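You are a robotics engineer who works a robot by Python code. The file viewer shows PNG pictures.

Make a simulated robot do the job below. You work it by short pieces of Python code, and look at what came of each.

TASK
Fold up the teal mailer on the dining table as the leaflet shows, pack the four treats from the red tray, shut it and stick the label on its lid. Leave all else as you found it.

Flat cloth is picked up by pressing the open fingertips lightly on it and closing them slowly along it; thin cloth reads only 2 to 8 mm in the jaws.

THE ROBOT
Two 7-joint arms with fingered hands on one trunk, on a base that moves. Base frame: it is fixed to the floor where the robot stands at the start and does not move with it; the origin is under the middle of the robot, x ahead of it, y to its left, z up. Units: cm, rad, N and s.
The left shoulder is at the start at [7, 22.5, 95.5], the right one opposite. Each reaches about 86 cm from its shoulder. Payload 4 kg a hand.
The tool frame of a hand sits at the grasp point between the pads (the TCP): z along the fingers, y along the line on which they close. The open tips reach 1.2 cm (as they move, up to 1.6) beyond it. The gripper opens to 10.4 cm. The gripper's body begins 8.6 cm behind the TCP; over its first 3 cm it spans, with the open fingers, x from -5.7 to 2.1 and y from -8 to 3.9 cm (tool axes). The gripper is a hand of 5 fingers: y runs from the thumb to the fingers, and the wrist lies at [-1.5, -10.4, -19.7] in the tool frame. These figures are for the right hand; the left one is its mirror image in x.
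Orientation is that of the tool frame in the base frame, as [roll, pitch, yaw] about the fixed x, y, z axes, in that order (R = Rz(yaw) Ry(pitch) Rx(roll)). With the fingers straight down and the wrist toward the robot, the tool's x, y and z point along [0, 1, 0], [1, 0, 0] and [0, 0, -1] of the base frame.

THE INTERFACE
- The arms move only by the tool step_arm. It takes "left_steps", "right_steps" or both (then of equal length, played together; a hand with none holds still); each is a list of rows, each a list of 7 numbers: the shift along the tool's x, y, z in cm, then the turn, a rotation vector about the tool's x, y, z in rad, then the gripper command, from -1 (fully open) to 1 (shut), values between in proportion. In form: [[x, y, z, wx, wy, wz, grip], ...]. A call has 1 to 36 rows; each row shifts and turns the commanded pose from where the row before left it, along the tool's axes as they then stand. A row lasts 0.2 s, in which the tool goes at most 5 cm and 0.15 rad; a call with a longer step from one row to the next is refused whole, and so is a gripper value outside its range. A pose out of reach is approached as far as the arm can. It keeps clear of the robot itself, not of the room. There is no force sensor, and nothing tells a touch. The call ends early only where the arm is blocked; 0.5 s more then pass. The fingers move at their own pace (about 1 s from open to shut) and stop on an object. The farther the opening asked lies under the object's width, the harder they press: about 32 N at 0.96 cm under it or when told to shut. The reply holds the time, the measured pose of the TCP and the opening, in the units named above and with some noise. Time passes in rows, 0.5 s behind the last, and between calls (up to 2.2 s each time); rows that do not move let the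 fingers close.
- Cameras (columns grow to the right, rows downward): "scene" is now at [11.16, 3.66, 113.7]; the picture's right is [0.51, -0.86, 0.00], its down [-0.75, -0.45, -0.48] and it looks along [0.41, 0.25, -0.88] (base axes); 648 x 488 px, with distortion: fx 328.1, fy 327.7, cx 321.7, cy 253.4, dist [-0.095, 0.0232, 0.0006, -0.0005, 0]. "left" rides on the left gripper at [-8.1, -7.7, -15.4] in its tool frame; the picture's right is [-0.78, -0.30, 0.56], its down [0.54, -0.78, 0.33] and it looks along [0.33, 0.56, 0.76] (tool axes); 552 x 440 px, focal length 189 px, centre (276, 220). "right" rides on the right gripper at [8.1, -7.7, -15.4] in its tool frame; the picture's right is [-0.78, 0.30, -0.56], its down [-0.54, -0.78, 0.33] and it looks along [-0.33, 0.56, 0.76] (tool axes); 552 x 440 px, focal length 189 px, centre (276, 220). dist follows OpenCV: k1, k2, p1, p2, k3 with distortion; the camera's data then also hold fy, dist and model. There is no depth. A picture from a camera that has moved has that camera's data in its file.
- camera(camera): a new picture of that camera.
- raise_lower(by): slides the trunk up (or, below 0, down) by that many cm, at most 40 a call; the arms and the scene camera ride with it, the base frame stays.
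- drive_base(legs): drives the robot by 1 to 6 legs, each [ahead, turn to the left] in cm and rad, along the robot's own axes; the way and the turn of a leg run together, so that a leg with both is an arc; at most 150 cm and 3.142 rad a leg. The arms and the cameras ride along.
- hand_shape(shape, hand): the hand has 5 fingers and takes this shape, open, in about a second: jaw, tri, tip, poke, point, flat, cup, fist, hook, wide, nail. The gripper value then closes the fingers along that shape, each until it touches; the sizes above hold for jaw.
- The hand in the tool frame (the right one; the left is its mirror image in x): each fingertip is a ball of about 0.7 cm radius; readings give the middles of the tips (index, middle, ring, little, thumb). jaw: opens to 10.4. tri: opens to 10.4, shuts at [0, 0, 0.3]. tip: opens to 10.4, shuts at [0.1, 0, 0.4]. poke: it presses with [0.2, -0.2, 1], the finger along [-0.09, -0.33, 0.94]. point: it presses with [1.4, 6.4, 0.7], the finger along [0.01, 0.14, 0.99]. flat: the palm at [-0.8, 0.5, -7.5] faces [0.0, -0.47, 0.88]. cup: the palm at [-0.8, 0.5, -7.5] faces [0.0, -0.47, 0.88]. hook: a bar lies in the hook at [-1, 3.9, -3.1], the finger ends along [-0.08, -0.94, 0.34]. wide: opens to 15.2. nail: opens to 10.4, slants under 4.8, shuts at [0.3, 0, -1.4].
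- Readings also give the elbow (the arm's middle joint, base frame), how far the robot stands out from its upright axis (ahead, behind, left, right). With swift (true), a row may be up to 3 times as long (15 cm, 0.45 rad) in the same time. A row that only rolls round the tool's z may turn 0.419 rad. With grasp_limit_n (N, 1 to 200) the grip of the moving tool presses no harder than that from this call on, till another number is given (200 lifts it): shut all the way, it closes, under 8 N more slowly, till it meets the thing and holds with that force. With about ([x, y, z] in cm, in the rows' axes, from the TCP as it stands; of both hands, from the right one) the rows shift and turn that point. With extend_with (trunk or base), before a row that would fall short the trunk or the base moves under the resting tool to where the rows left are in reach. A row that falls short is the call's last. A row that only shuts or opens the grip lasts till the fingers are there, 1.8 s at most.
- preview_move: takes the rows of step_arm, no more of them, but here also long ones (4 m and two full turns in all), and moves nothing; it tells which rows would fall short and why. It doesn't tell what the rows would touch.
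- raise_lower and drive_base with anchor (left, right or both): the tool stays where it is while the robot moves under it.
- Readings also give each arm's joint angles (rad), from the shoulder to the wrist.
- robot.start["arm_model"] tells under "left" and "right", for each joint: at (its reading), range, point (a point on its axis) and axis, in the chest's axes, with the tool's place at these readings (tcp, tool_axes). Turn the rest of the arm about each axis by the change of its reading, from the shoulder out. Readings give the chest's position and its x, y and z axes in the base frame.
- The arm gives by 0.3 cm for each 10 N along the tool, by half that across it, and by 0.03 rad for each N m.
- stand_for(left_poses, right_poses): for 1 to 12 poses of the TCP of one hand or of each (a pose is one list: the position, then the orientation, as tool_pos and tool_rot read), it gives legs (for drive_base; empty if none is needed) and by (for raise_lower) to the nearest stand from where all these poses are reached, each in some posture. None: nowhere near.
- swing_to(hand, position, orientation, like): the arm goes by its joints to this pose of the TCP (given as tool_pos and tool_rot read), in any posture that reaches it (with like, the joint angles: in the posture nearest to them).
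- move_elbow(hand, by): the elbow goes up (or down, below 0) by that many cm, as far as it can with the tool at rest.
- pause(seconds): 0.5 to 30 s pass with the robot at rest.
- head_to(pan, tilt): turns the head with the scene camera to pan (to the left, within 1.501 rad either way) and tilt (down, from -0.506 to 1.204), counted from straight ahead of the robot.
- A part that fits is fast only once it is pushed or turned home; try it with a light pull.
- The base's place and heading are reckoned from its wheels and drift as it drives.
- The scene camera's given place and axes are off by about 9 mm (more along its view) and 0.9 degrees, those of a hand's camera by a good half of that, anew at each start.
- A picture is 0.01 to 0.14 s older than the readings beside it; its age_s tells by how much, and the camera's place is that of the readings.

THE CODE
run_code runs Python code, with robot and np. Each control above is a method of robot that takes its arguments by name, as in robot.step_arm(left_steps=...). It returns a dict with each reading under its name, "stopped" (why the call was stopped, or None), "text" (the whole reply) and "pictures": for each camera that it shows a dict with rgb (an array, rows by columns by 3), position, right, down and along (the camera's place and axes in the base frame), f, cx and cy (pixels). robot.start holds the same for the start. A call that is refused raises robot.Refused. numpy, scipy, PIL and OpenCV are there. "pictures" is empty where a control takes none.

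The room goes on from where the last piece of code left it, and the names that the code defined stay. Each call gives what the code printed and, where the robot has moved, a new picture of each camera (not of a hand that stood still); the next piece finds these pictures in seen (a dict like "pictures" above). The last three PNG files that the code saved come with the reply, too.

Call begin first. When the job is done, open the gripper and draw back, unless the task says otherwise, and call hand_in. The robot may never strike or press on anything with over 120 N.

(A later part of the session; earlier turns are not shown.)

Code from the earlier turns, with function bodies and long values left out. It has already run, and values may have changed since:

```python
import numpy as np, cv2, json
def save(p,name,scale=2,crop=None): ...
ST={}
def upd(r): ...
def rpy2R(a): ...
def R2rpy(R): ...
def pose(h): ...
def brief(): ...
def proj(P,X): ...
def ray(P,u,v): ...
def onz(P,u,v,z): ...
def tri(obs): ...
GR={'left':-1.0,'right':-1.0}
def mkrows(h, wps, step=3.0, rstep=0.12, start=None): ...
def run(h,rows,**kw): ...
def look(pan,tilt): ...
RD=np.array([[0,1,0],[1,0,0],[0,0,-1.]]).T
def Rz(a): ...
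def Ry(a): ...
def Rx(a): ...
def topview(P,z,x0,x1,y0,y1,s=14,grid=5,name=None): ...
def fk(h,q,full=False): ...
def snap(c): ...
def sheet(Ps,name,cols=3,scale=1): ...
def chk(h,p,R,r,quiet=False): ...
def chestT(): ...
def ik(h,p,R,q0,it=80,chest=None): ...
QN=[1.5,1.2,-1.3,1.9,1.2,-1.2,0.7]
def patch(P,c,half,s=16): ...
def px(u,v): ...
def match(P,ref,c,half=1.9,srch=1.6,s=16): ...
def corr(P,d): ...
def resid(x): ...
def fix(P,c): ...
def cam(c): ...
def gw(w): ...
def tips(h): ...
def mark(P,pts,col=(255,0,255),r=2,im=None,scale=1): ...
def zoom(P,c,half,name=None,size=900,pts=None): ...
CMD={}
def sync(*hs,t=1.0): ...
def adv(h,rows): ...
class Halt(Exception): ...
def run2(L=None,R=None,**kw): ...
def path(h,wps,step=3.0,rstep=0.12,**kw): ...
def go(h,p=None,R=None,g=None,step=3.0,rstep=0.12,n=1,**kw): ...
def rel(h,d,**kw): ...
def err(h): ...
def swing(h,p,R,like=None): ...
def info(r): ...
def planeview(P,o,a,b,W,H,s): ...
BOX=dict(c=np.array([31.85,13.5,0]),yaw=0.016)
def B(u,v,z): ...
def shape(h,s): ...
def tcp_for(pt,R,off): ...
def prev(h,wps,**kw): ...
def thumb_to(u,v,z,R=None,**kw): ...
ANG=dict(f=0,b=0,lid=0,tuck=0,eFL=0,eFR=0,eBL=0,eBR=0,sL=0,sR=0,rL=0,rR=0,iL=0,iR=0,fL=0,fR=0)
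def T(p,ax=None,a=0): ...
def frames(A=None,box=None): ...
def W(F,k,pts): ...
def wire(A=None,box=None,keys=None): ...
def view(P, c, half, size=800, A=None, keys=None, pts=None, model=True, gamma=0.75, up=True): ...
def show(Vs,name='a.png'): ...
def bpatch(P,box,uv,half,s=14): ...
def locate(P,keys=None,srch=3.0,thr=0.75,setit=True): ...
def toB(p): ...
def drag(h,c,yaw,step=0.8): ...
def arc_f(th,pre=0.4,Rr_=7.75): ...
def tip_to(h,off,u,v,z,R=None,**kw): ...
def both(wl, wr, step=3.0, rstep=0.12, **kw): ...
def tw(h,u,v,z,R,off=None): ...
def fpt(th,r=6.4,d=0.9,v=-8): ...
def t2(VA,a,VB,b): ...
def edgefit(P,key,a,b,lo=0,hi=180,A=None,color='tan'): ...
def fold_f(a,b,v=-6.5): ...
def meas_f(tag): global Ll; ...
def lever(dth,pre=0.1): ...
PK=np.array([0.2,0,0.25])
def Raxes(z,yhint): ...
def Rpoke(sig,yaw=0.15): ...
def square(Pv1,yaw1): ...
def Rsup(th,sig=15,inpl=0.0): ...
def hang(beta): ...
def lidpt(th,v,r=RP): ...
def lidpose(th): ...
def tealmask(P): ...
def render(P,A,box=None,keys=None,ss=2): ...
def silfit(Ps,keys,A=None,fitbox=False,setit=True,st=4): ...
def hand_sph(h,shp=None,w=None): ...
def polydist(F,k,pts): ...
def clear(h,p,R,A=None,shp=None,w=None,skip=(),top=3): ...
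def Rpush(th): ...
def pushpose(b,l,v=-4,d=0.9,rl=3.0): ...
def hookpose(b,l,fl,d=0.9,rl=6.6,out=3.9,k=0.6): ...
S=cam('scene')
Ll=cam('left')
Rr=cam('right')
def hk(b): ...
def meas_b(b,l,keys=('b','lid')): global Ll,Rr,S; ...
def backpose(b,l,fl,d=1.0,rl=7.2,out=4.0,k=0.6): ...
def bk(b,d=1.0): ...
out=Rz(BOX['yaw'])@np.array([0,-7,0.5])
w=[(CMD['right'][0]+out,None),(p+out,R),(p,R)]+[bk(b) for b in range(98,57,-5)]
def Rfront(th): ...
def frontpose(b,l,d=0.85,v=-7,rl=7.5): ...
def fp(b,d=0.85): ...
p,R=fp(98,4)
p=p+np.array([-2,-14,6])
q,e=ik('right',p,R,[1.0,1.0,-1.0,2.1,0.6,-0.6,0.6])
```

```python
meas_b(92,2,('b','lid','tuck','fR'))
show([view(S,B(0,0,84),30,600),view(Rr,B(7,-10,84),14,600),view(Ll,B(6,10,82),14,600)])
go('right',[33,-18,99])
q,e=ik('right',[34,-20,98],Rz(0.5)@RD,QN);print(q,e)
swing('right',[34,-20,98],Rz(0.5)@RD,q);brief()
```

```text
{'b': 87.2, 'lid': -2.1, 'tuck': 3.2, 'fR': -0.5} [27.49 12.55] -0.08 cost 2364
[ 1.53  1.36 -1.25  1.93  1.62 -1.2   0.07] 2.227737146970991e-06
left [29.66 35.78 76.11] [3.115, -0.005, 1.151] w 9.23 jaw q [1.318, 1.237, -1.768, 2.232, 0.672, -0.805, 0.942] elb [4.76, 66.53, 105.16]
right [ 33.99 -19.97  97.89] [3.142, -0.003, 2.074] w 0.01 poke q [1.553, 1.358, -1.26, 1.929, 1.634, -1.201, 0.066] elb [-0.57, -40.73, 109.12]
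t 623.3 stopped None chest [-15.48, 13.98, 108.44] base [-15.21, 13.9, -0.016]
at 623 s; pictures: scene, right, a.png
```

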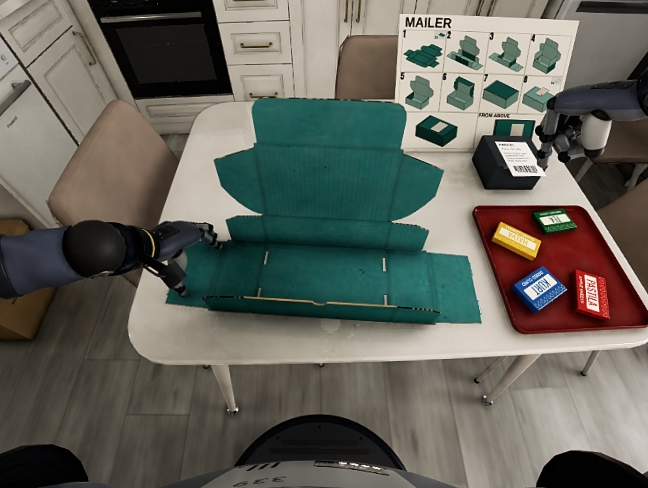

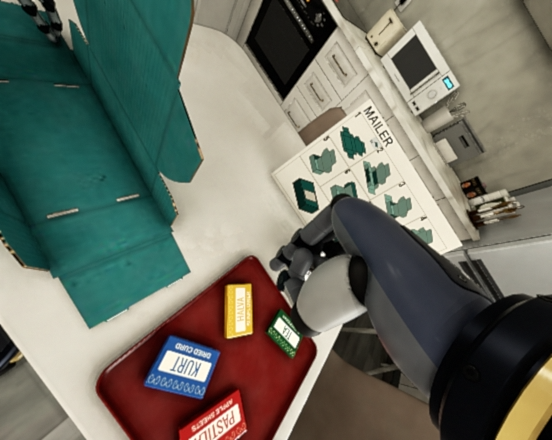

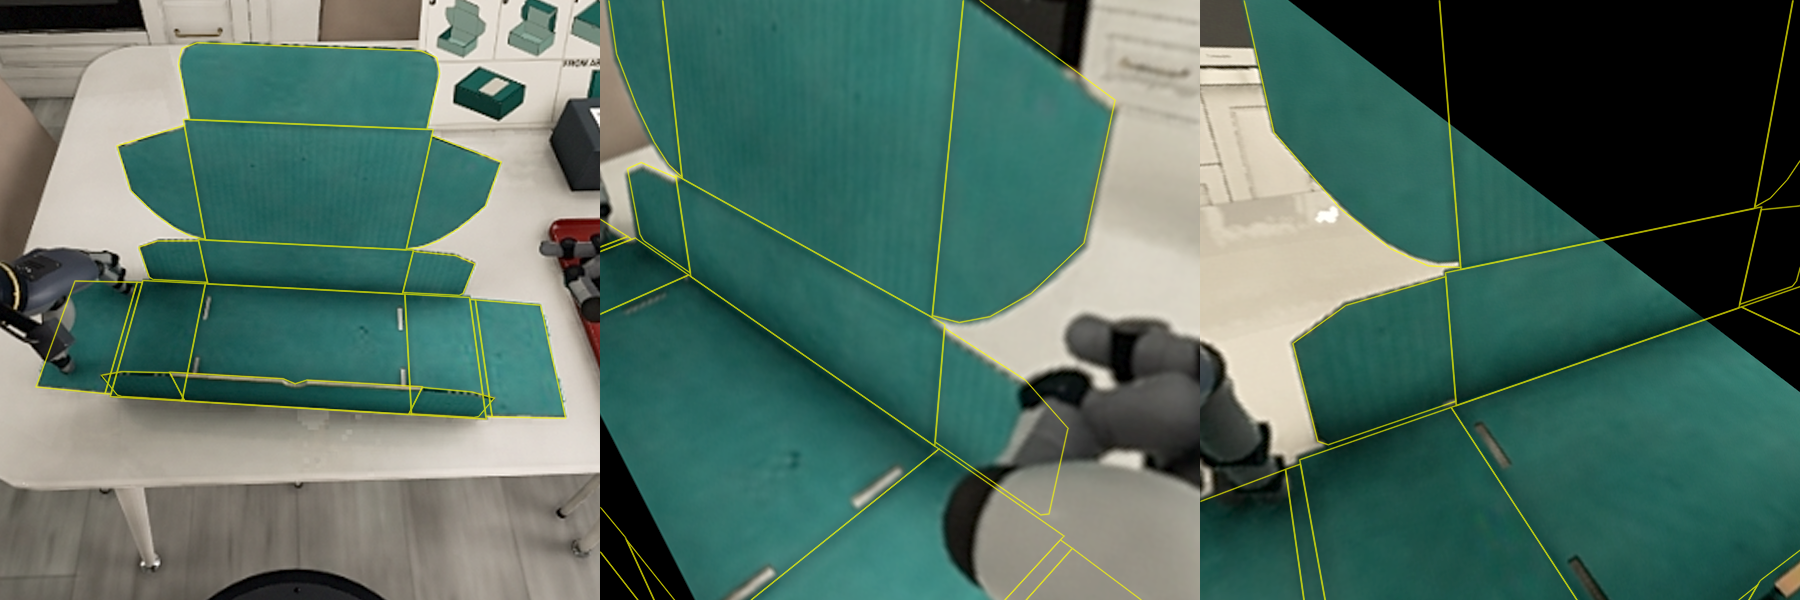

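```python
MIR=np.diag([1,-1,1.]);MX=np.diag([-1,1,1.])
def side(h,Rr_): # orientation given for the right hand in box axes -> world, mirrored for the left
    return Rz(BOX['yaw'])@(Rr_ if h=='right' else MIR@Rr_@MX)
def PKo(h): return PK if h=='right' else PK*[-1,1,1]
def earB(h,a,d=0.9,r=5.5,z=3.9):
    n='R' if h=='right' else 'L';s=-1 if h=='right' else 1
    pt=W(frames({'eB'+n:a}),'eB'+n,[(z,r*s,-d)])[0]
    R=side(h,Rpoke(np.interp(a,[0,50,135],[30,32,46]),np.interp(a,[0,45,135],[0.25,0.2,-0.35])))
    return tcp_for(pt,R,PKo(h)),R
q=np.array(ST['right_joint angles'])
for a in (0,20,45,70,90,110,125,138):
    p,R=earB('right',a);q,e=ik('right',p,R,q);print(a,toB(p),clear('right',p,R,dict(eBR=a),'poke',skip=[0],top=4),q,round(e,3))
```

```text
0 [  8.87 -17.66  78.95] [(0.9, 'eBR', 5), (1.6, 'table', 10), (3.4, 'iR', 13), (4.0, 'rR', 12)] [ 0.83  1.16 -1.28  1.7   2.58 -0.45 -0.3 ] 0.0
20 [  6.93 -17.64  79.05] [(1.1, 'eBR', 5), (1.8, 'table', 10), (2.2, 'iR', 13), (3.1, 'rR', 12)] [ 0.81  1.22 -1.29  1.8   2.57 -0.38 -0.29] 0.0
45 [  4.7  -16.69  79.16] [(1.5, 'eBR', 1), (2.0, 'iR', 13), (2.1, 'table', 10), (2.8, 'rR', 13)] [ 0.82  1.27 -1.35  1.92  2.51 -0.26 -0.23] 0.0
70 [  3.05 -14.9   79.26] [(1.4, 'eBR', 1), (2.3, 'iR', 10), (2.5, 'rR', 10), (2.6, 'table', 10)] [ 1.39  1.27 -2.06  2.12  2.51  0.15 -0.12] 0.0
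90 [  2.37 -13.07  79.31] [(1.3, 'eBR', 1), (2.7, 'iR', 10), (2.7, 'rR', 10), (2.7, 'sR', 10)] [ 1.6   1.17 -2.32  2.25  2.73  0.47 -0.24] 0.0
110 [  2.36 -11.13  79.33] [(1.1, 'eBR', 1), (3.2, 'sR', 10), (3.4, 'rR', 10), (3.5, 'b', 8)] [ 1.74  0.96 -2.5   2.33  2.83  0.8  -0.15] 0.0
125 [ 2.78 -9.74 79.32] [(0.9, 'eBR', 1), (2.7, 'b', 8), (3.2, 'fR', 2), (3.3, 'lid', 2)] [ 1.73  0.83 -2.54  2.34  2.83  0.99 -0.04] 0.061
138 [ 3.44 -8.66 79.3 ] [(0.6, 'eBR', 1), (1.9, 'b', 8), (2.5, 'lid', 2), (2.6, 'fR', 2)] [ 1.71  0.76 -2.54  2.32  2.83  1.09  0.02] 0.117
at 623 s; pictures: none, as the robot has not moved
```

```python
def Rn(yaw,tilt=0,roll=0): return Rz(yaw)@Ry(tilt)@Rx(roll)@RD
def earB(h,a,d=0.9,r=5.5,z=4.3):
    n='R' if h=='right' else 'L';s=-1 if h=='right' else 1
    pt=W(frames({'eB'+n:a}),'eB'+n,[(z,r*s,-d)])[0]
    R=side(h,Rn(np.interp(a,[0,45,90,135],[1.6,1.3,0.75,0.35]),np.interp(a,[0,45,90,135],[-0.6,-0.5,-0.35,-0.25])))
    return tcp_for(pt,R,PKo(h)),R
q=np.array(ST['right_joint angles'])
for a in (0,20,45,70,90,110,125,138):
    p,R=earB('right',a);q,e=ik('right',p,R,q);print(a,toB(p),clear('right',p,R,dict(eBR=a),'poke',skip=[0],top=4),q,round(e,3))
```

```text
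0 [  9.01 -17.49  79.61] [(-0.3, 'eBR', 1), (1.7, 'fR', 17), (4.6, 'b', 8), (4.9, 'iR', 5)] [ 0.97  0.99 -1.26  1.43  2.61 -1.07 -1.67] 0.0
20 [  7.06 -17.48  79.71] [(-0.2, 'eBR', 1), (1.0, 'fR', 8), (4.1, 'b', 8), (4.7, 'lid', 8)] [ 0.94  1.11 -1.28  1.65  2.58 -0.84 -1.58] 0.0
45 [  4.82 -16.54  79.82] [(-0.1, 'eBR', 1), (0.6, 'fR', 9), (3.6, 'b', 8), (4.2, 'lid', 8)] [ 0.95  1.22 -1.35  1.89  2.46 -0.54 -1.4 ] 0.0
70 [  3.17 -14.77  79.91] [(-0.2, 'eBR', 1), (0.8, 'fR', 10), (3.2, 'b', 8), (3.5, 'lid', 8)] [ 1.26  1.27 -1.76  2.17  1.03 -0.18  0.19] 0.0
90 [  2.49 -12.95  79.95] [(-0.2, 'eBR', 1), (1.3, 'fR', 10), (2.8, 'b', 9), (3.0, 'lid', 8)] [ 0.86  1.19 -1.32  2.32  0.43 -0.61  0.83] 0.0
110 [  2.48 -11.02  79.95] [(-0.2, 'eBR', 1), (1.5, 'fR', 10), (2.1, 'lid', 9), (2.2, 'b', 9)] [ 0.82  1.04 -1.27  2.37  0.3  -0.95  1.02] 0.0
125 [ 2.92 -9.64 79.93] [(-0.2, 'eBR', 1), (1.4, 'fR', 9), (1.4, 'lid', 9), (1.8, 'b', 9)] [ 0.82  0.91 -1.26  2.37  0.25 -1.18  1.11] 0.0
138 [ 3.57 -8.57 79.9 ] [(-0.3, 'eBR', 1), (0.8, 'fR', 9), (0.8, 'lid', 9), (1.3, 'b', 9)] [ 0.83  0.82 -1.25  2.34  0.24 -1.32  1.16] 0.0
at 623 s; pictures: none, as the robot has not moved
```

```python
def earB(h,a,d=0.95,r=5.5,z=4.6):
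    n='R' if h=='right' else 'L';s=-1 if h=='right' else 1
    pt=W(frames({'eB'+n:a}),'eB'+n,[(z,r*s,-d)])[0]
    R=side(h,Rn(np.interp(a,[0,45,90,135],[1.45,1.15,0.65,0.35]),np.interp(a,[0,45,90,135],[-0.55,-0.45,-0.3,-0.28]),np.interp(a,[0,45,90,135],[0,0.1,0.1,0])))
    return tcp_for(pt,R,PKo(h)),R
for cz,cx in ((101,-19.5),(98,-19.5)):
    q=np.array([0.9,1.0,-0.9,1.5,2.3,-1.0,-1.3]);ch=(np.array([cx,14,cz]),np.eye(3))
    for a in (0,20,45,70,90,110,138):
        p,R=earB('right',a);q,e=ik('right',p,R,q,chest=ch);print(a,clear('right',p,R,dict(eBR=a),'poke',skip=[0,1],top=3),q,round(e,3),fk('right',q,True)[2][3]+ch[0])
```

```text
0 [(0.9, 'eBR', 2), (1.1, 'fR', 17), (4.7, 'b', 8)] [ 0.91  0.99 -0.91  1.53  2.32 -1.04 -1.26] 0.0 [  3.55 -35.28  90.08]
20 [(0.8, 'fR', 8), (1.0, 'eBR', 2), (4.2, 'b', 8)] [ 0.89  1.09 -0.94  1.69  2.26 -0.88 -1.09] 0.0 [  1.18 -37.06  91.45]
45 [(0.8, 'fR', 9), (1.0, 'eBR', 2), (3.6, 'b', 8)] [ 0.92  1.18 -1.02  1.88  2.1  -0.7  -0.8 ] 0.0 [ -0.72 -38.44  93.31]
70 [(0.8, 'eBR', 2), (0.9, 'fR', 9), (3.0, 'b', 8)] [ 1.08  1.25 -1.22  2.14  1.41 -0.53  0.07] 0.0 [ -1.34 -39.19  95.74]
90 [(0.7, 'eBR', 2), (1.1, 'fR', 10), (2.6, 'b', 8)] [ 1.07  1.17 -1.2   2.27  0.9  -0.77  0.7 ] 0.0 [  0.74 -38.12  94.55]
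110 [(0.7, 'eBR', 2), (1.5, 'fR', 10), (2.2, 'lid', 9)] [ 1.06  1.04 -1.19  2.33  0.65 -1.02  0.96] 0.0 [  3.82 -36.04  92.69]
138 [(0.8, 'eBR', 2), (1.0, 'fR', 9), (1.0, 'lid', 9)] [ 1.08  0.83 -1.22  2.31  0.49 -1.36  1.14] 0.0 [  8.72 -31.6   90.53]
0 [(0.9, 'eBR', 2), (1.1, 'fR', 17), (4.7, 'b', 8)] [ 0.96  1.01 -0.91  1.55  2.31 -1.06 -1.19] 0.0 [  3.79 -35.56  88.19]
20 [(0.8, 'fR', 8), (1.0, 'eBR', 2), (4.2, 'b', 8)] [ 0.95  1.11 -0.94  1.72  2.25 -0.91 -1.02] 0.0 [  1.41 -37.29  89.53]
45 [(0.8, 'fR', 9), (1.0, 'eBR', 2), (3.6, 'b', 8)] [ 0.98  1.2  -1.01  1.9   2.1  -0.74 -0.73] 0.0 [ -0.55 -38.61  91.31]
70 [(0.8, 'eBR', 2), (0.9, 'fR', 9), (3.0, 'b', 8)] [ 1.13  1.25 -1.18  2.15  1.46 -0.6   0.08] 0.0 [ -1.24 -39.28  93.51]
90 [(0.7, 'eBR', 2), (1.1, 'fR', 10), (2.6, 'b', 8)] [ 1.15  1.17 -1.18  2.28  1.   -0.82  0.68] 0.0 [  1.09 -38.21  92.82]
110 [(0.7, 'eBR', 2), (1.5, 'fR', 10), (2.2, 'lid', 9)] [ 1.16  1.05 -1.19  2.34  0.75 -1.06  0.96] 0.0 [  4.45 -36.14  91.47]
138 [(0.8, 'eBR', 2), (1.0, 'fR', 9), (1.0, 'lid', 9)] [ 1.2   0.83 -1.23  2.33  0.59 -1.39  1.15] 0.0 [  9.67 -31.7   89.99]
at 623 s; pictures: none, as the robot has not moved
```

```python
rel('left',[0,0,3])
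upd(robot.drive_base(legs=[[-4,0]],anchor='both'));upd(robot.raise_lower(by=-7,anchor='both'));sync()
S=cam('scene');locate(S,keys=['sRf','wLn','wRf','wRn','wLf','sLf','sRn'])
RW=Rz(BOX['yaw']-0.35)@RD
go('left',B(0.3,23.9,76.8),RW,step=1.5);go('left',B(0.3,23.9,75.65),step=0.7);print(err('left'))
def prevx(h,wps,step=3.0,rstep=0.12):
    wps=[(w[0],w[1],GR[h] if (len(w)<3 or w[2] is None) else w[2],*w[3:]) for w in wps]
    rows=mkrows(h,wps,step,rstep,start=CMD[h])
    t=robot.preview_move(**{h+'_steps':rows[:36]})['text'].split('\n')[0];print(h,len(rows),t);return 'every row' in t
def dB(u,v,z): return Rz(BOX['yaw'])@np.array([u,v,z],float)
p,R=earB('right',0,d=1.8)
w=[(p+dB(0,-7,5),R),(p+dB(0,-4,0.3),R),(p,R)]
if prevx('right',w+[earB('right',a) for a in range(0,136,10)],4,0.15):
    path('right',w[:1]);sync('right');path('right',w[1:],step=1.5);brief()
    S=cam('scene');Rr=cam('right');show([view(S,B(6,-14,82),14,700),view(Rr,B(8,-16,80),9,700,pts=tips('right')[:1])])
```

```text
box [27.51 12.61] -0.076 {'sRf': 0.01, 'wLn': 0.08, 'wRf': 0.01, 'wRn': 0.06, 'wLf': 0.1, 'sLf': 0.06}
[-0.03 -0.06  0.55 -0.21 -1.01 -0.07]
right 25 every row is in reach
left [29.61 36.34 76.22] [3.119, -0.004, 1.145] w 10.05 jaw q [1.466, 1.215, -1.663, 2.166, 0.998, -0.892, 0.733] elb [1.51, 66.57, 100.04]
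right [36.03 -5.55 79.7 ] [2.597, 0.0, 2.945] w 0.01 poke q [1.037, 0.965, -1.1, 1.452, 2.407, -1.014, -1.34] elb [4.6, -35.38, 92.27]
t 639.1 stopped None chest [-19.69, 14.07, 101.73] base [-19.74, 13.88, -0.014]
at 639 s; pictures: scene, right, left, a.png
```

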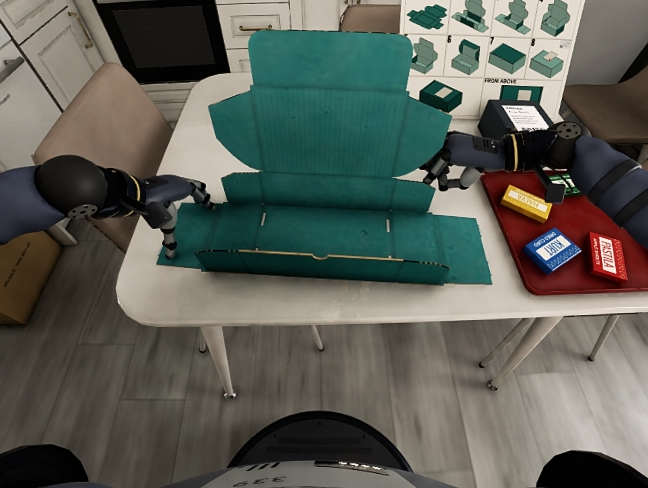

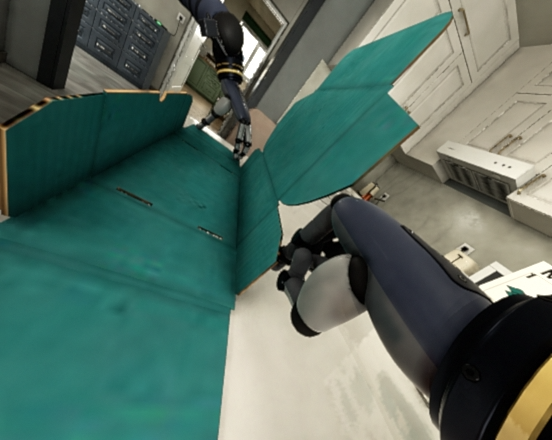

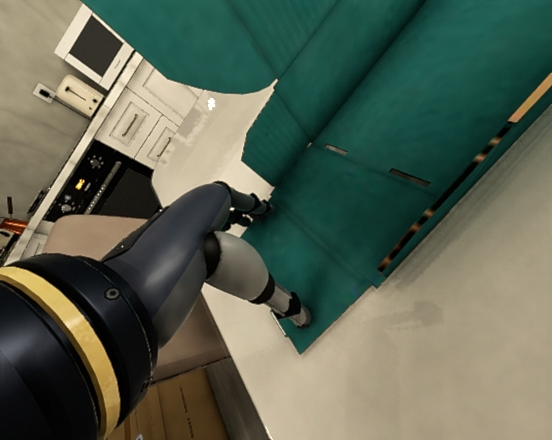

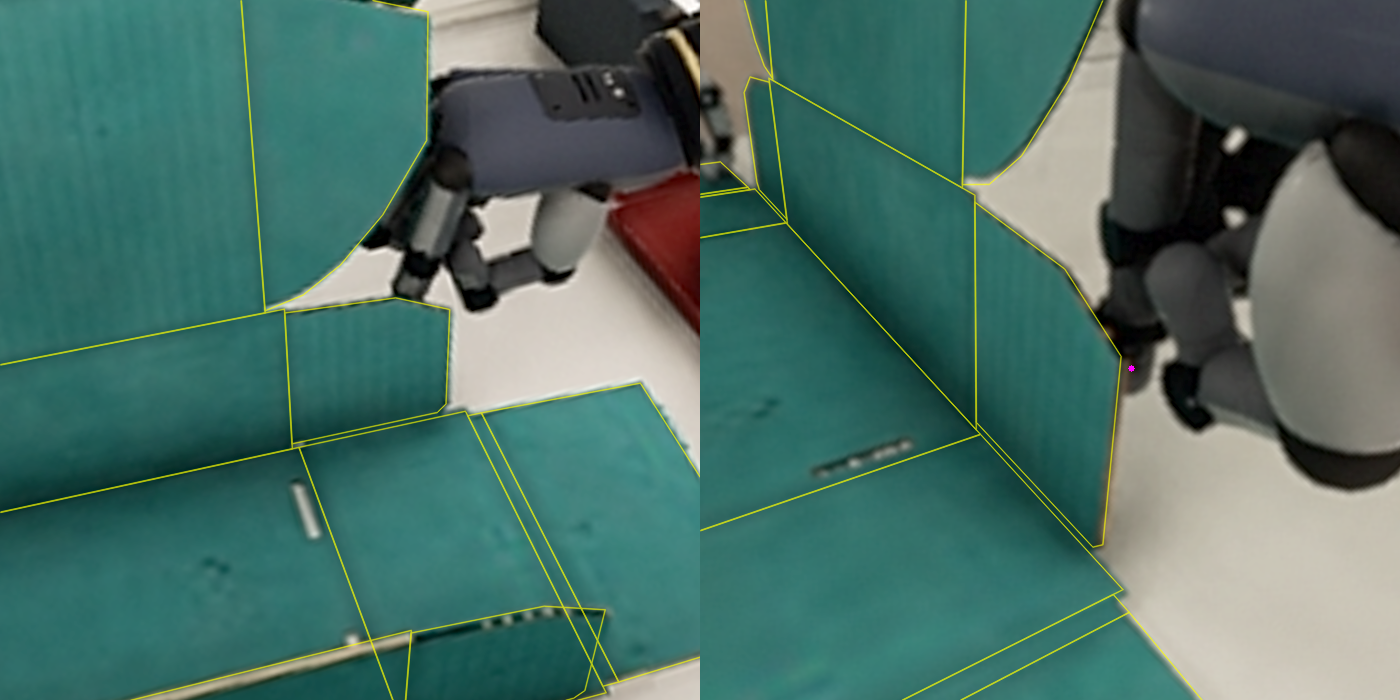

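```python
path('right',[earB('right',a) for a in range(0,61,5)],step=1.0,rstep=0.06)
S=cam('scene');Rr=cam('right');Ll=cam('left');locate(S,keys=['sRf','wLn','wRf','wRn','wLf','sLf','sRn'])
silfit([S,Ll],['b','lid'],A=dict(eBR=60))
show([view(S,B(6,-12,82),14,700,A=dict(eBR=60)),view(Rr,B(5,-14,80),10,700,A=dict(eBR=60),pts=tips('right')[:1])]);print(ST['right_joint angles'])
```

```text
box [26.07 13.22] -0.151 {'wLn': 0.05, 'wRf': 0.02, 'wRn': 0.05, 'sLf': 0.08}
{'b': 147.7, 'lid': -60.2} [26.07 13.22] -0.151 cost 10150
[1.199, 1.222, -1.384, 2.014, 1.826, -0.485, -0.401]
at 643 s; pictures: scene, right, left, a.png
```

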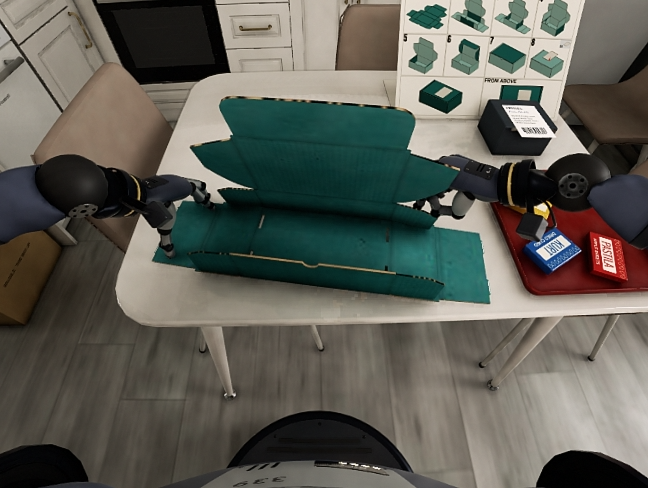

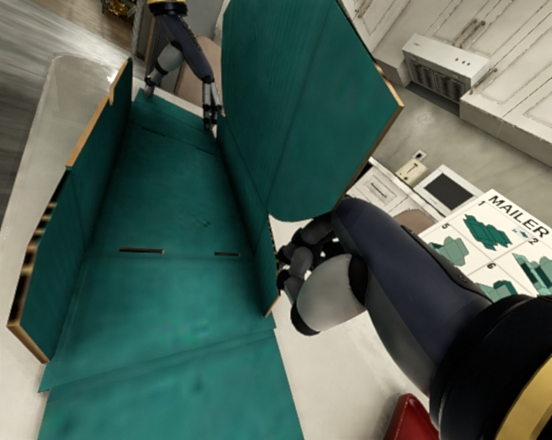

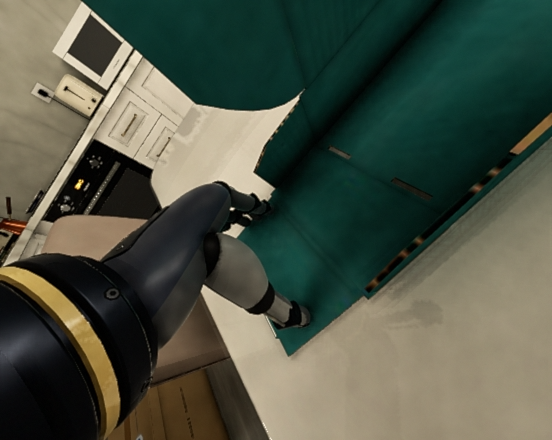

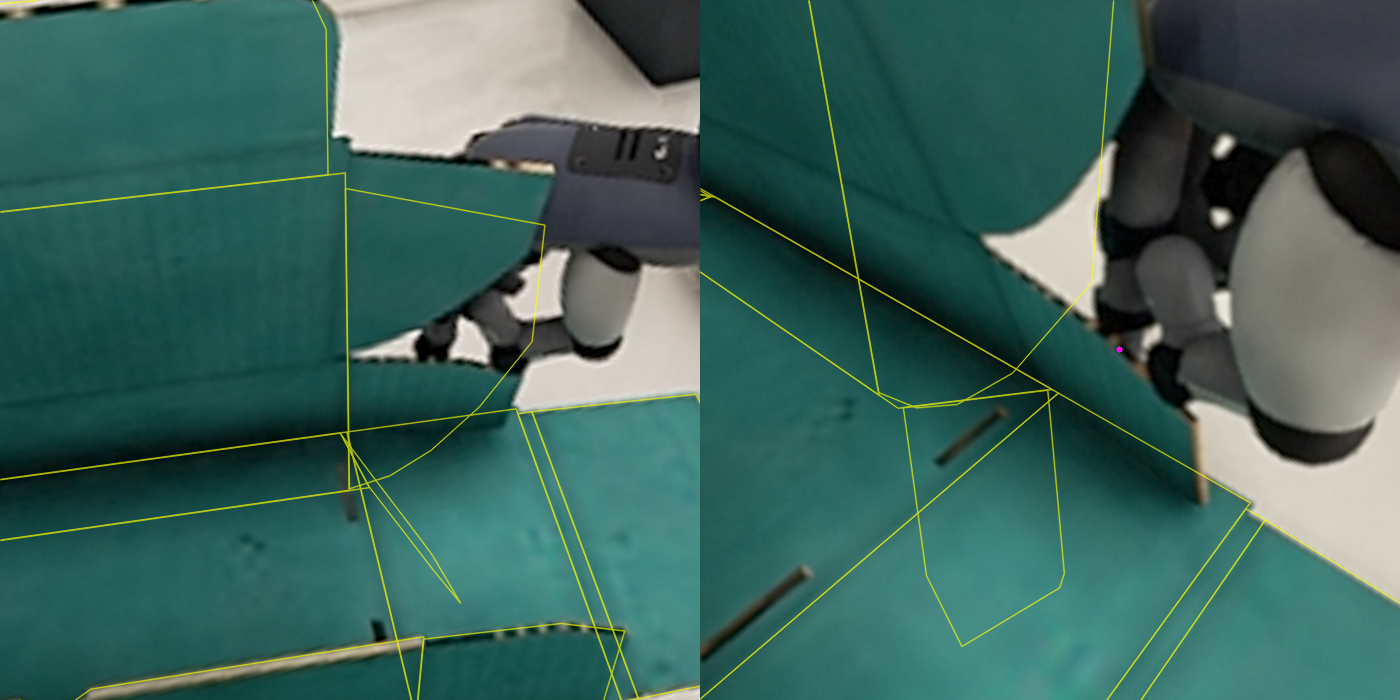

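```python
ANG.update(b=87,lid=-2)
bx=dict(BOX);BOX.update(c=np.array([27.51,12.61,0]),yaw=-0.076)
path('right',[earB('right',a) for a in range(55,-1,-10)]+[earB('right',0,d=1.5)],step=1.5)
p,R=earB('right',0,d=1.5);path('right',[(p+dB(0,-5,0.5),R),(p+dB(0,-9,6),R)])
BOX.update(bx)
rel('left',[0,0,14]);sync()
S=cam('scene');Rr=cam('right');Ll=cam('left');locate(S,keys=['sRf','wLn','wRf','wRn','wLf','sLf','sRn'])
silfit([S,Ll,Rr],['b','lid','eBR','f'],A=dict(b=97,lid=4,eBR=0))
show([view(S,B(0,0,84),30,700),view(Rr,B(5,-14,80),12,700)])
```

```text
box [26.08 13.18] -0.149 {'sRf': 0.07, 'wLn': 0.09, 'wRf': 0.1, 'wRn': 0.07, 'wLf': 0.03, 'sLf': 0.07}
{'b': 101.4, 'lid': -1.6, 'eBR': 2.7, 'f': 84.0} [26.08 13.18] -0.149 cost 1838
at 649 s; pictures: scene, right, left, a.png
```

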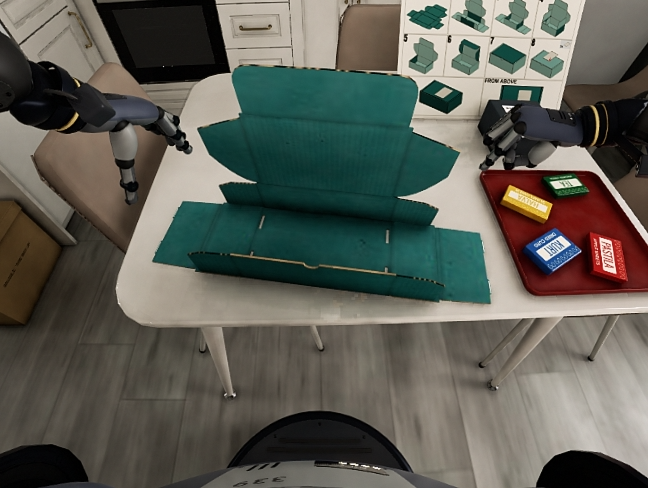

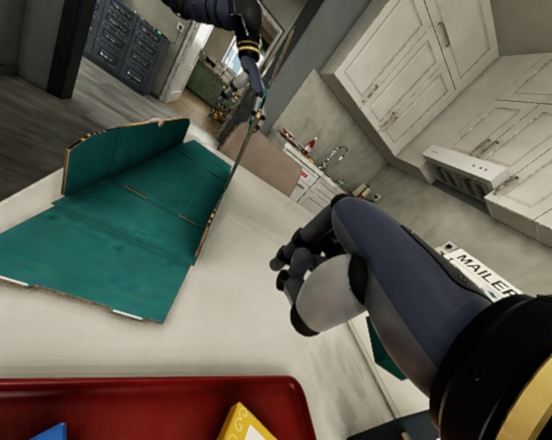

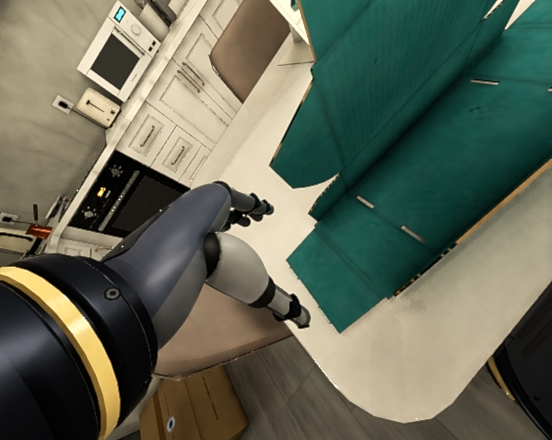

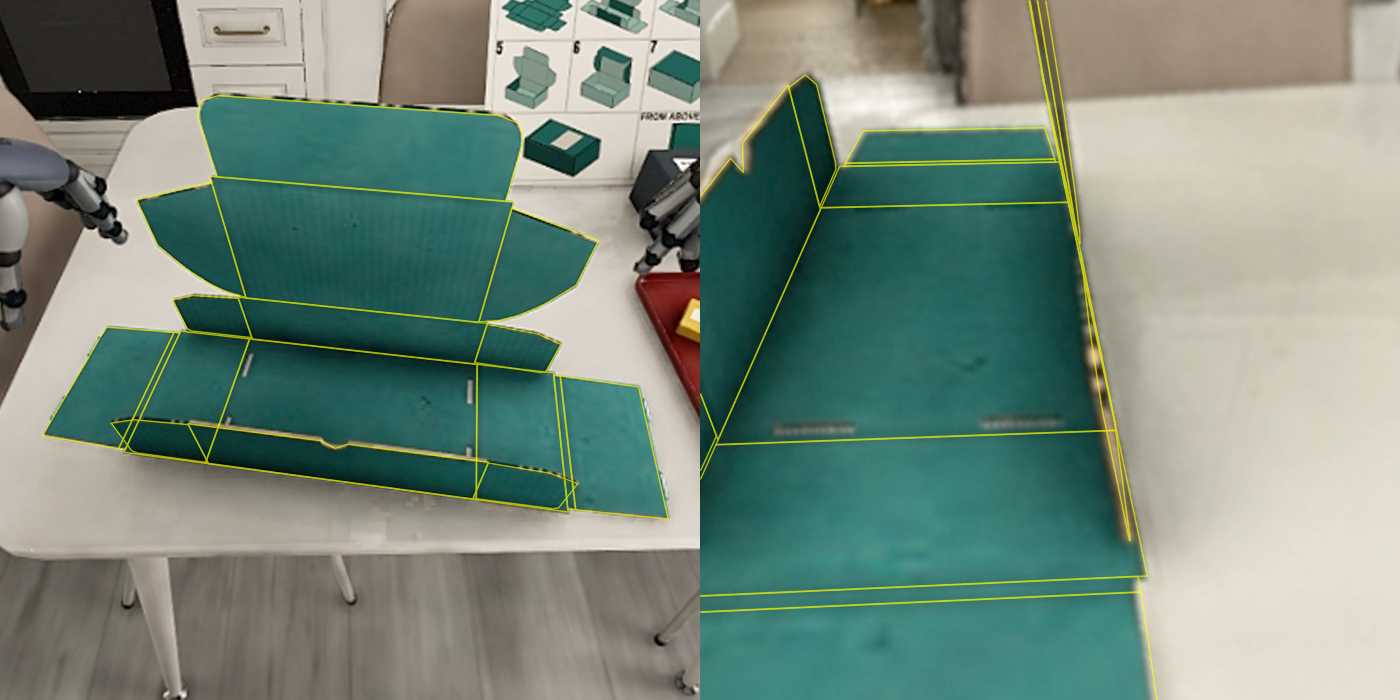

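```python
ANG['eBR']=0
RB=Rz(BOX['yaw'])@RD
go('left',g=gw(4),n=3)
w=[(B(-1.2,20,91),RB),(B(-1.2,5.5,90),RB),(B(-1.2,5.5,77),RB)]
for p,R in w: print(clear('left',p,R,w=4))
if prevx('left',w+[(B(3.3,5.5,76),RB)]):
    path('left',w[:2]);sync('left');path('left',w[2:],step=1.5);go('left',B(-1.2,5.5,76.1),step=0.5);print(err('left'))
    go('left',B(3.2,5.5,76.1),step=0.6);print(err('left'),toB(tips('left')))
    S=cam('scene');Rr=cam('right');Ll=cam('left');locate(S,keys=['sRf','wLn','wRf','wRn','wLf','sLf','sRn'])
    silfit([S,Rr],['b','lid'],A=dict(b=90,lid=0))
    show([view(Ll,B(7,4,80),10,700),view(Rr,B(5,0,80),14,700)])
```

```text
[(1.3, 'fL', 2), (7.5, 'lid', 20), (7.8, 'tuck', 20)]
[(0.6, 'lid', 14), (0.8, 'tuck', 15), (1.0, 'fL', 14)]
[(0.6, 'base', 4), (0.9, 'table', 4), (1.7, 'f', 18)]
left 15 every row is in reach
[-0.02 -0.06  0.25 -0.14 -0.19  0.05]
[-0.03  0.02  0.2  -0.13 -0.07  0.17] [[ 5.69  4.95 75.9 ]
 [ 5.94  6.63 75.91]
 [ 5.89  8.17 76.28]
 [ 6.    9.73 77.49]
 [ 0.5   5.51 76.04]]
box [26.58 12.7 ] -0.178 {'sRf': 0.08, 'wLn': 0.09, 'wRf': 0.09, 'wRn': 0.05}
{'b': 81.4, 'lid': -2.3} [26.58 12.7 ] -0.178 cost 1512
at 659 s; pictures: scene, left, a.png
```

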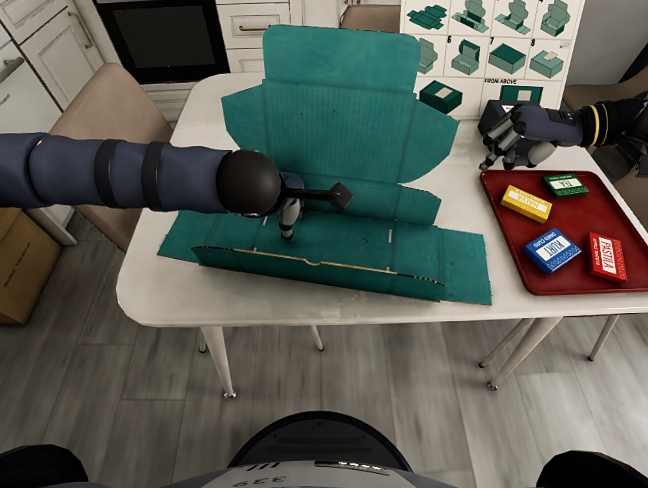

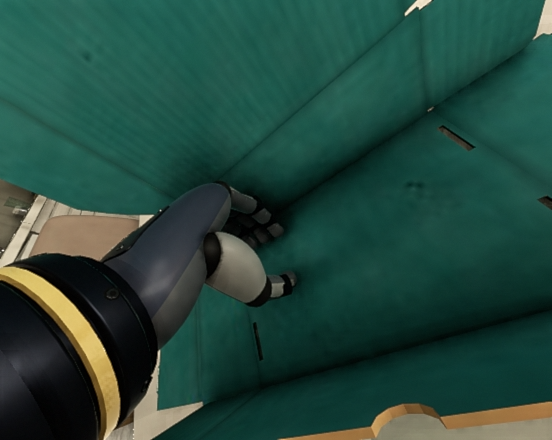

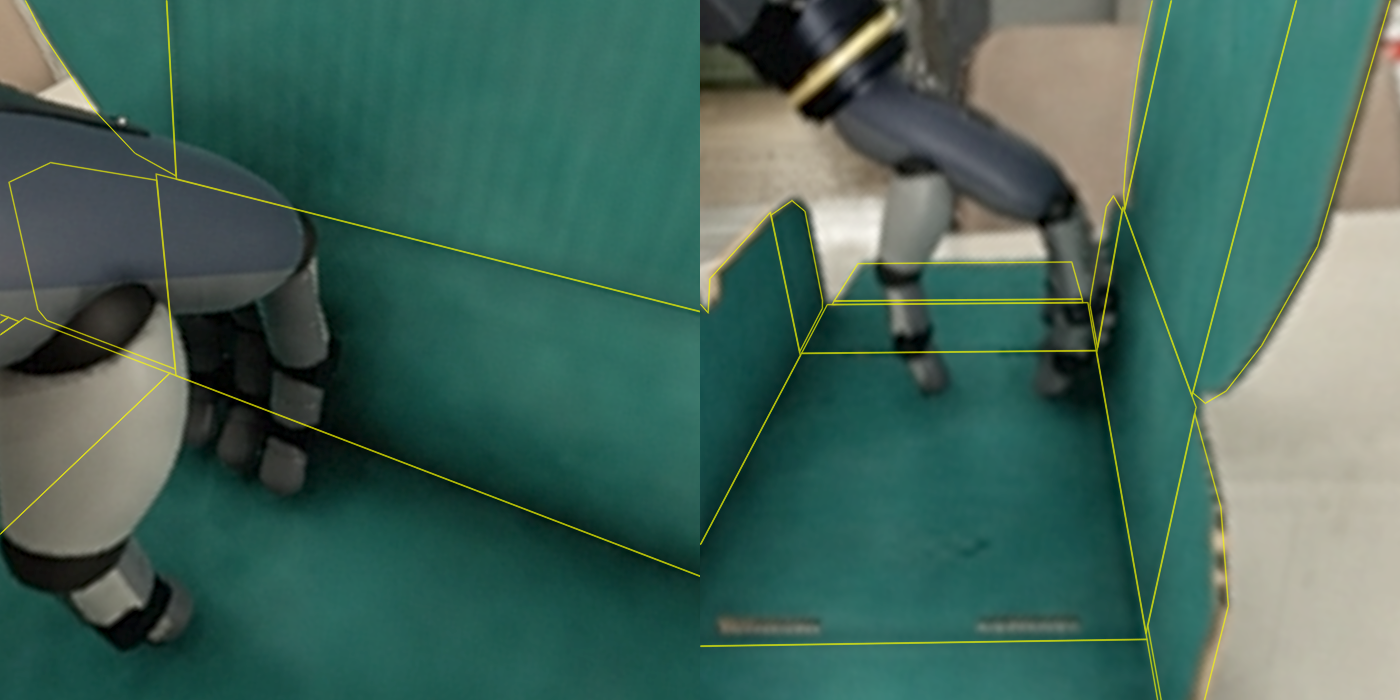

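```python
rel('left',[0,0,-0.65],step=0.4);print(err('left'))
ANG.update(b=83,lid=-2)
def hh(pl,Rl,pr,Rr_,sl=None,sr=None,wl=None,wr=None):
    a,ra=hand_sph('left',sl,wl);b,rb=hand_sph('right',sr,wr);a=pl+a@Rl.T;b=pr+b@Rr_.T
    d=np.linalg.norm(a[:,None]-b[None],axis=2)-ra[:,None]-rb[None];i,j=np.unravel_index(d.argmin(),d.shape);return round(float(d.min()),1),int(i),int(j)
def earB(h,a,d=0.95,r=5.5,z=4.4):
    n='R' if h=='right' else 'L';s=-1 if h=='right' else 1
    pt=W(frames({'eB'+n:a}),'eB'+n,[(z,r*s,-d)])[0]
    R=side(h,Rn(np.interp(a,[0,45,90,135],[1.45,1.15,0.75,0.55]),np.interp(a,[0,45,90,135],[-0.58,-0.48,-0.33,-0.3]),np.interp(a,[0,45,90,135],[0,0.1,0.1,0.1])))
    return tcp_for(pt,R,PKo(h)),R
for a in (0,45,90,135): print(a,hh(*CMD['left'],*earB('right',a)),clear('right',*earB('right',a),dict(eBR=a),skip=[0,1]))
p,R=earB('right',0,d=1.8)
path('right',[(p+dB(0,-7,5),R),(p+dB(0,-4,0.3),R),(p,R)],step=1.5)
path('right',[earB('right',a) for a in range(0,56,5)],step=1.0,rstep=0.06)
S=cam('scene');Rr=cam('right');Ll=cam('left');locate(S,keys=['sRf','wLn','wRf','wRn','sRn'])
silfit([S,Rr,Ll],['b','lid','eBR'],A=dict(eBR=50))
show([view(Ll,B(5,-12,80),10,700),view(Rr,B(5,-14,80),10,700,pts=tips('right')[:1])]);print(ST['right_joint angles'])
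```

```text
[ 0.01 -0.21  1.02 -0.19 -0.12  0.28]
0 (18.6, 31, 2) [(0.7, 'eBR', 2), (1.5, 'fR', 18), (4.6, 'b', 8)]
45 (15.1, 31, 17) [(0.9, 'eBR', 2), (0.9, 'fR', 9), (3.8, 'b', 8)]
90 (10.0, 31, 17) [(0.7, 'eBR', 2), (1.2, 'fR', 10), (2.9, 'b', 9)]
135 (4.1, 31, 28) [(0.6, 'fR', 10), (0.7, 'eBR', 2), (0.9, 'lid', 9)]
box [26.6 12.7] -0.18 {'sRf': 0.0, 'wLn': 0.07, 'wRf': 0.07, 'wRn': 0.01}
{'b': 83.7, 'lid': -2.7, 'eBR': 53.9} [26.6 12.7] -0.18 cost 3616
[1.19, 1.311, -1.428, 2.105, 1.815, -0.374, -0.401]
at 665 s; pictures: scene, right, a.png
```

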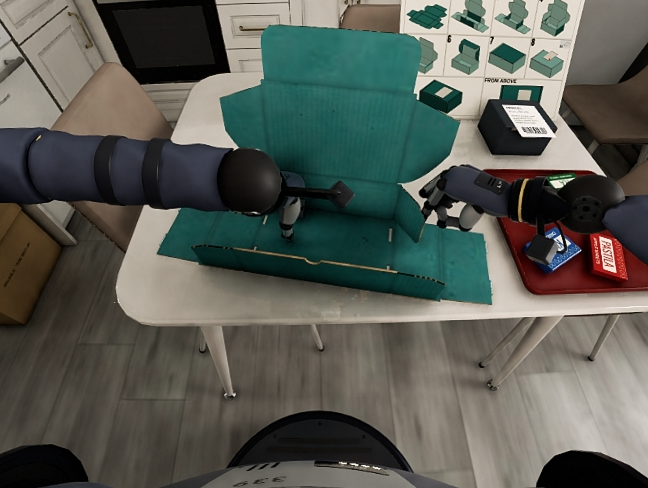

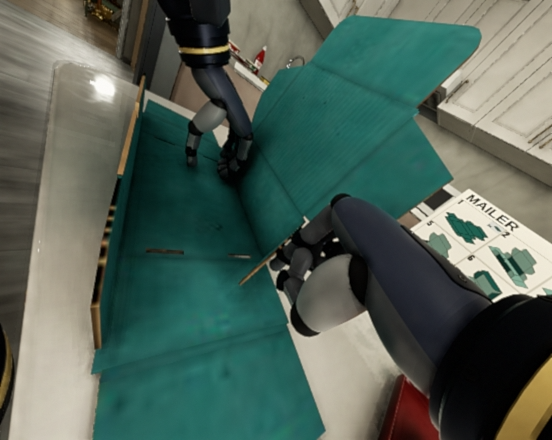

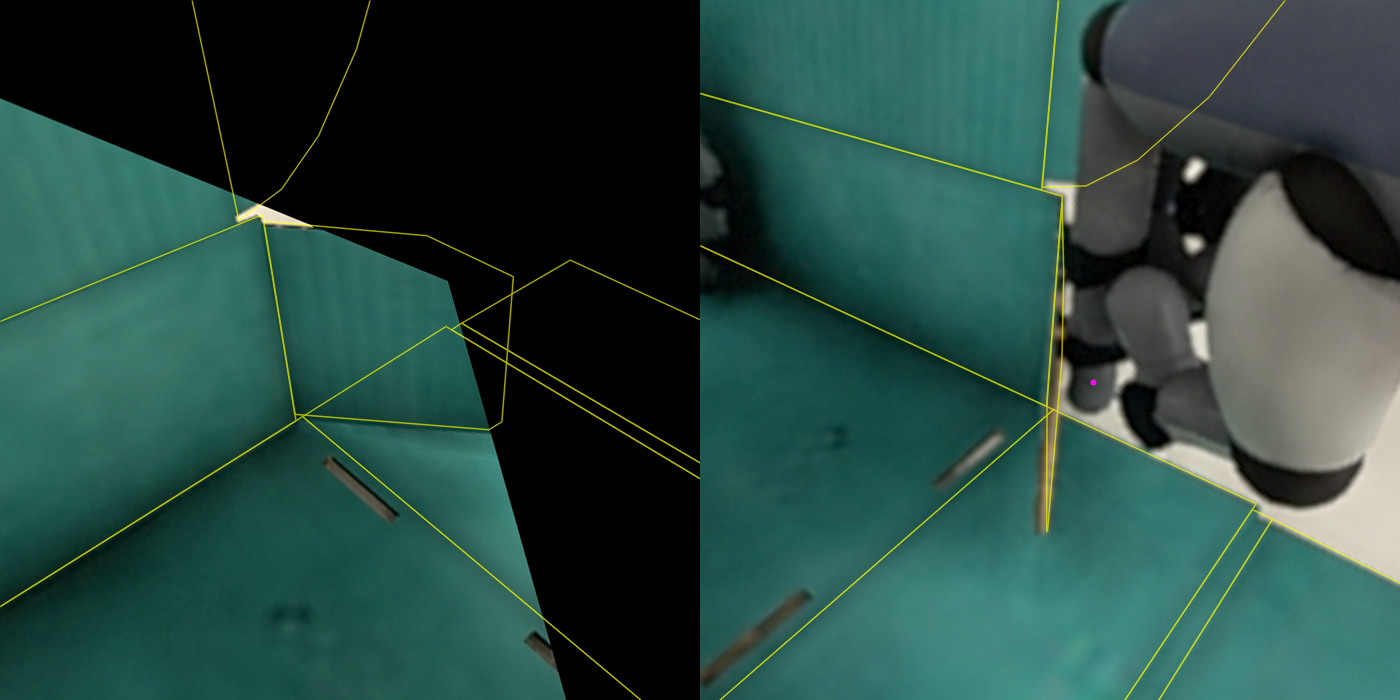

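```python
w=[earB('right',a) for a in range(60,131,5)]
if prevx('right',w,1.0,0.06):
    path('right',w,step=1.0,rstep=0.06);print(ST['right_joint angles'])
    S=cam('scene');Rr=cam('right');Ll=cam('left');locate(S,keys=['sRf','wLn','wRf','wRn','sRn'])
    V0=view(Ll,B(5,-9,79),8,600,A=dict(eBR=130));V1=view(Rr,B(5,-9,79),8,600,A=dict(eBR=130))
    path('right',[earB('right',a) for a in range(125,69,-5)],step=1.0,rstep=0.06);upd(robot.pause(seconds=1))
    S=cam('scene');Rr=cam('right');Ll=cam('left')
    print(edgefit(Rr,'eBR',(0.8,-7.1),(6,-7.1),40,140))
    show([V0,V1,view(Rr,B(4,-12,79),8,600,A=dict(eBR=90))])
```

```text
right 15 every row is in reach
[1.157, 1.002, -1.358, 2.334, 0.548, -1.0, 1.133]
box [26.56 12.7 ] -0.178 {'sRf': 0.02, 'wLn': 0.02, 'wRn': 0.05}
(np.float64(88.0), 0.106)
at 673 s; pictures: scene, right, a.png
```

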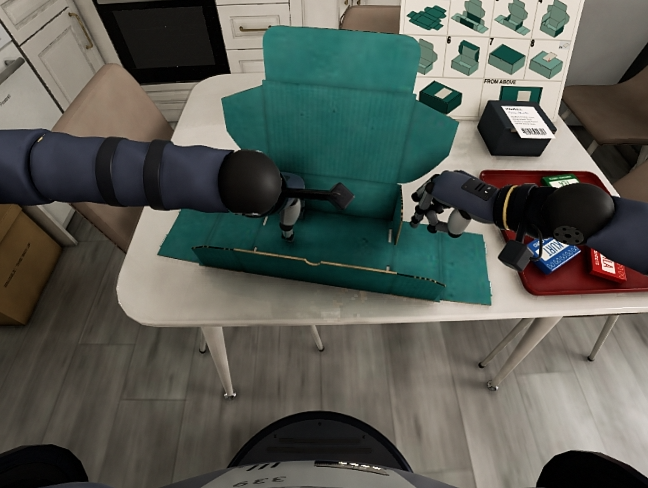

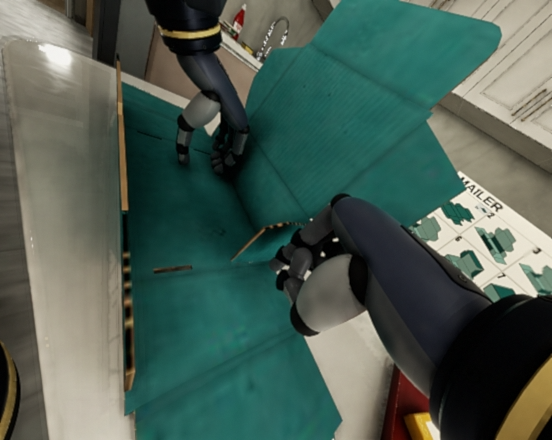

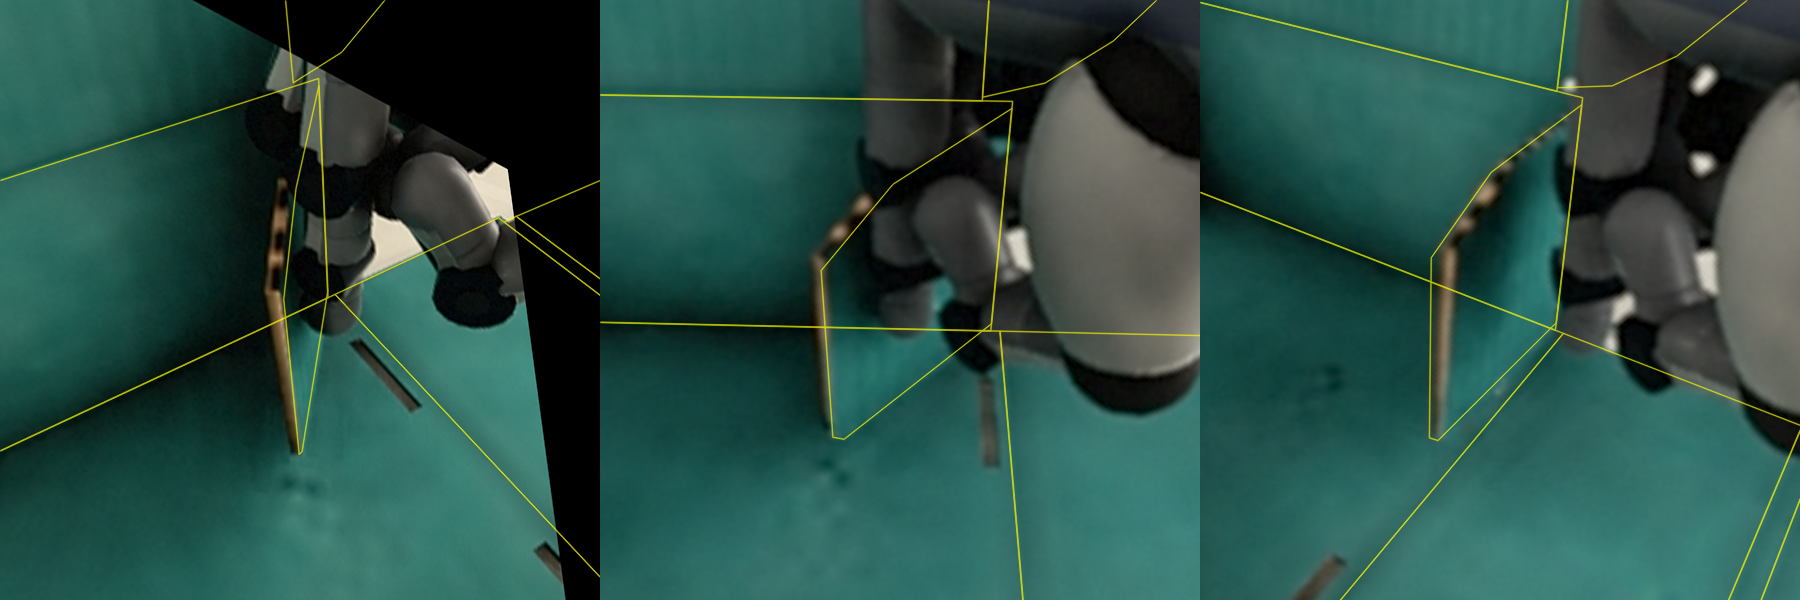

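```python
ANG['eBR']=88
rel('right',[-1,-4,9])
rel('left',[0,0,0.9],step=0.5);go('left',CMD['left'][0]+dB(-3.5,0,0.5),step=1);go('left',CMD['left'][0]+dB(0,0,13));go('left',B(-2,22,91),side('left',Rn(0.6,-0.2)))
shape('left','poke');shape('right','jaw');go('right',g=gw(4),n=3);sync()
S=cam('scene');Rr=cam('right');Ll=cam('left');locate(S,keys=['sRf','wLn','wRf','wRn','sRn','wLf','sLf'])
silfit([S,Rr,Ll],['b','lid','f'],A=dict(b=90,lid=0))
RB=Rz(BOX['yaw'])@RD
w=[(B(-0.8,-14,91),RB),(B(-0.8,-4,90),RB),(B(-0.8,-4,77),RB)]
for p,R in w: print(clear('right',p,R,w=4))
if prevx('right',w+[(B(3.3,-4,76),RB)]):
    path('right',w[:2]);sync('right');path('right',w[2:],step=1.5);go('right',B(-0.8,-4,75.95),step=0.5);print(err('right'))
    go('right',B(3.1,-4,75.95),step=0.6);rel('right',[0,0,-0.45]);print(err('right'),toB(tips('right')))
    S=cam('scene');Rr=cam('right');Ll=cam('left');locate(S,keys=['sLf','wLn','wLf','wRn','sLn'])
    silfit([S,Ll],['b','lid'],A=dict(b=84,lid=-2));brief()
```

```text
box [27.11 12.68] -0.136 {'wLn': 0.11, 'wRf': 0.11, 'wRn': 0.06, 'wLf': 0.06, 'sLf': 0.0}
{'b': 88.1, 'lid': -1.0, 'f': 85.8} [27.11 12.68] -0.136 cost 2637
[(4.8, 'fR', 2), (5.2, 'lid', 2), (6.3, 'tuck', 3)]
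[(4.7, 'lid', 6), (5.4, 'fR', 14), (5.4, 'tuck', 14)]
[(0.6, 'base', 4), (0.9, 'table', 4), (1.9, 'f', 18)]
right 20 every row is in reach
[ 0.    0.04  0.44  0.1  -0.11 -0.25]
[ 0.29 -0.03  0.81  0.32 -0.2  -0.42] [[ 6.31 -3.46 75.93]
 [ 6.06 -5.09 75.92]
 [ 6.2  -6.7  76.34]
 [ 6.32 -8.34 77.49]
 [ 0.53 -4.06 75.97]]
box [28.28 12.45] -0.125 {'sLf': 0.03, 'wLn': 0.05, 'wLf': 0.07, 'wRn': 0.09}
{'b': 85.7, 'lid': -2.1} [28.28 12.45] -0.125 cost 2283
left [28.58 34.56 90.95] [2.939, 0.002, 0.795] w 0.0 poke q [1.658, 1.319, -1.457, 2.168, 1.602, -0.88, 0.129] elb [-1.44, 67.7, 103.4]
right [29.93  8.27 76.31] [3.139, -0.006, 1.427] w 4.09 jaw q [1.482, 0.483, -1.682, 2.046, 0.789, -1.566, 1.738] elb [16.71, -22.65, 99.37]
t 694.9 stopped None chest [-19.74, 13.99, 102.19] base [-19.74, 13.88, -0.014]
at 695 s; pictures: scene, right, left
```

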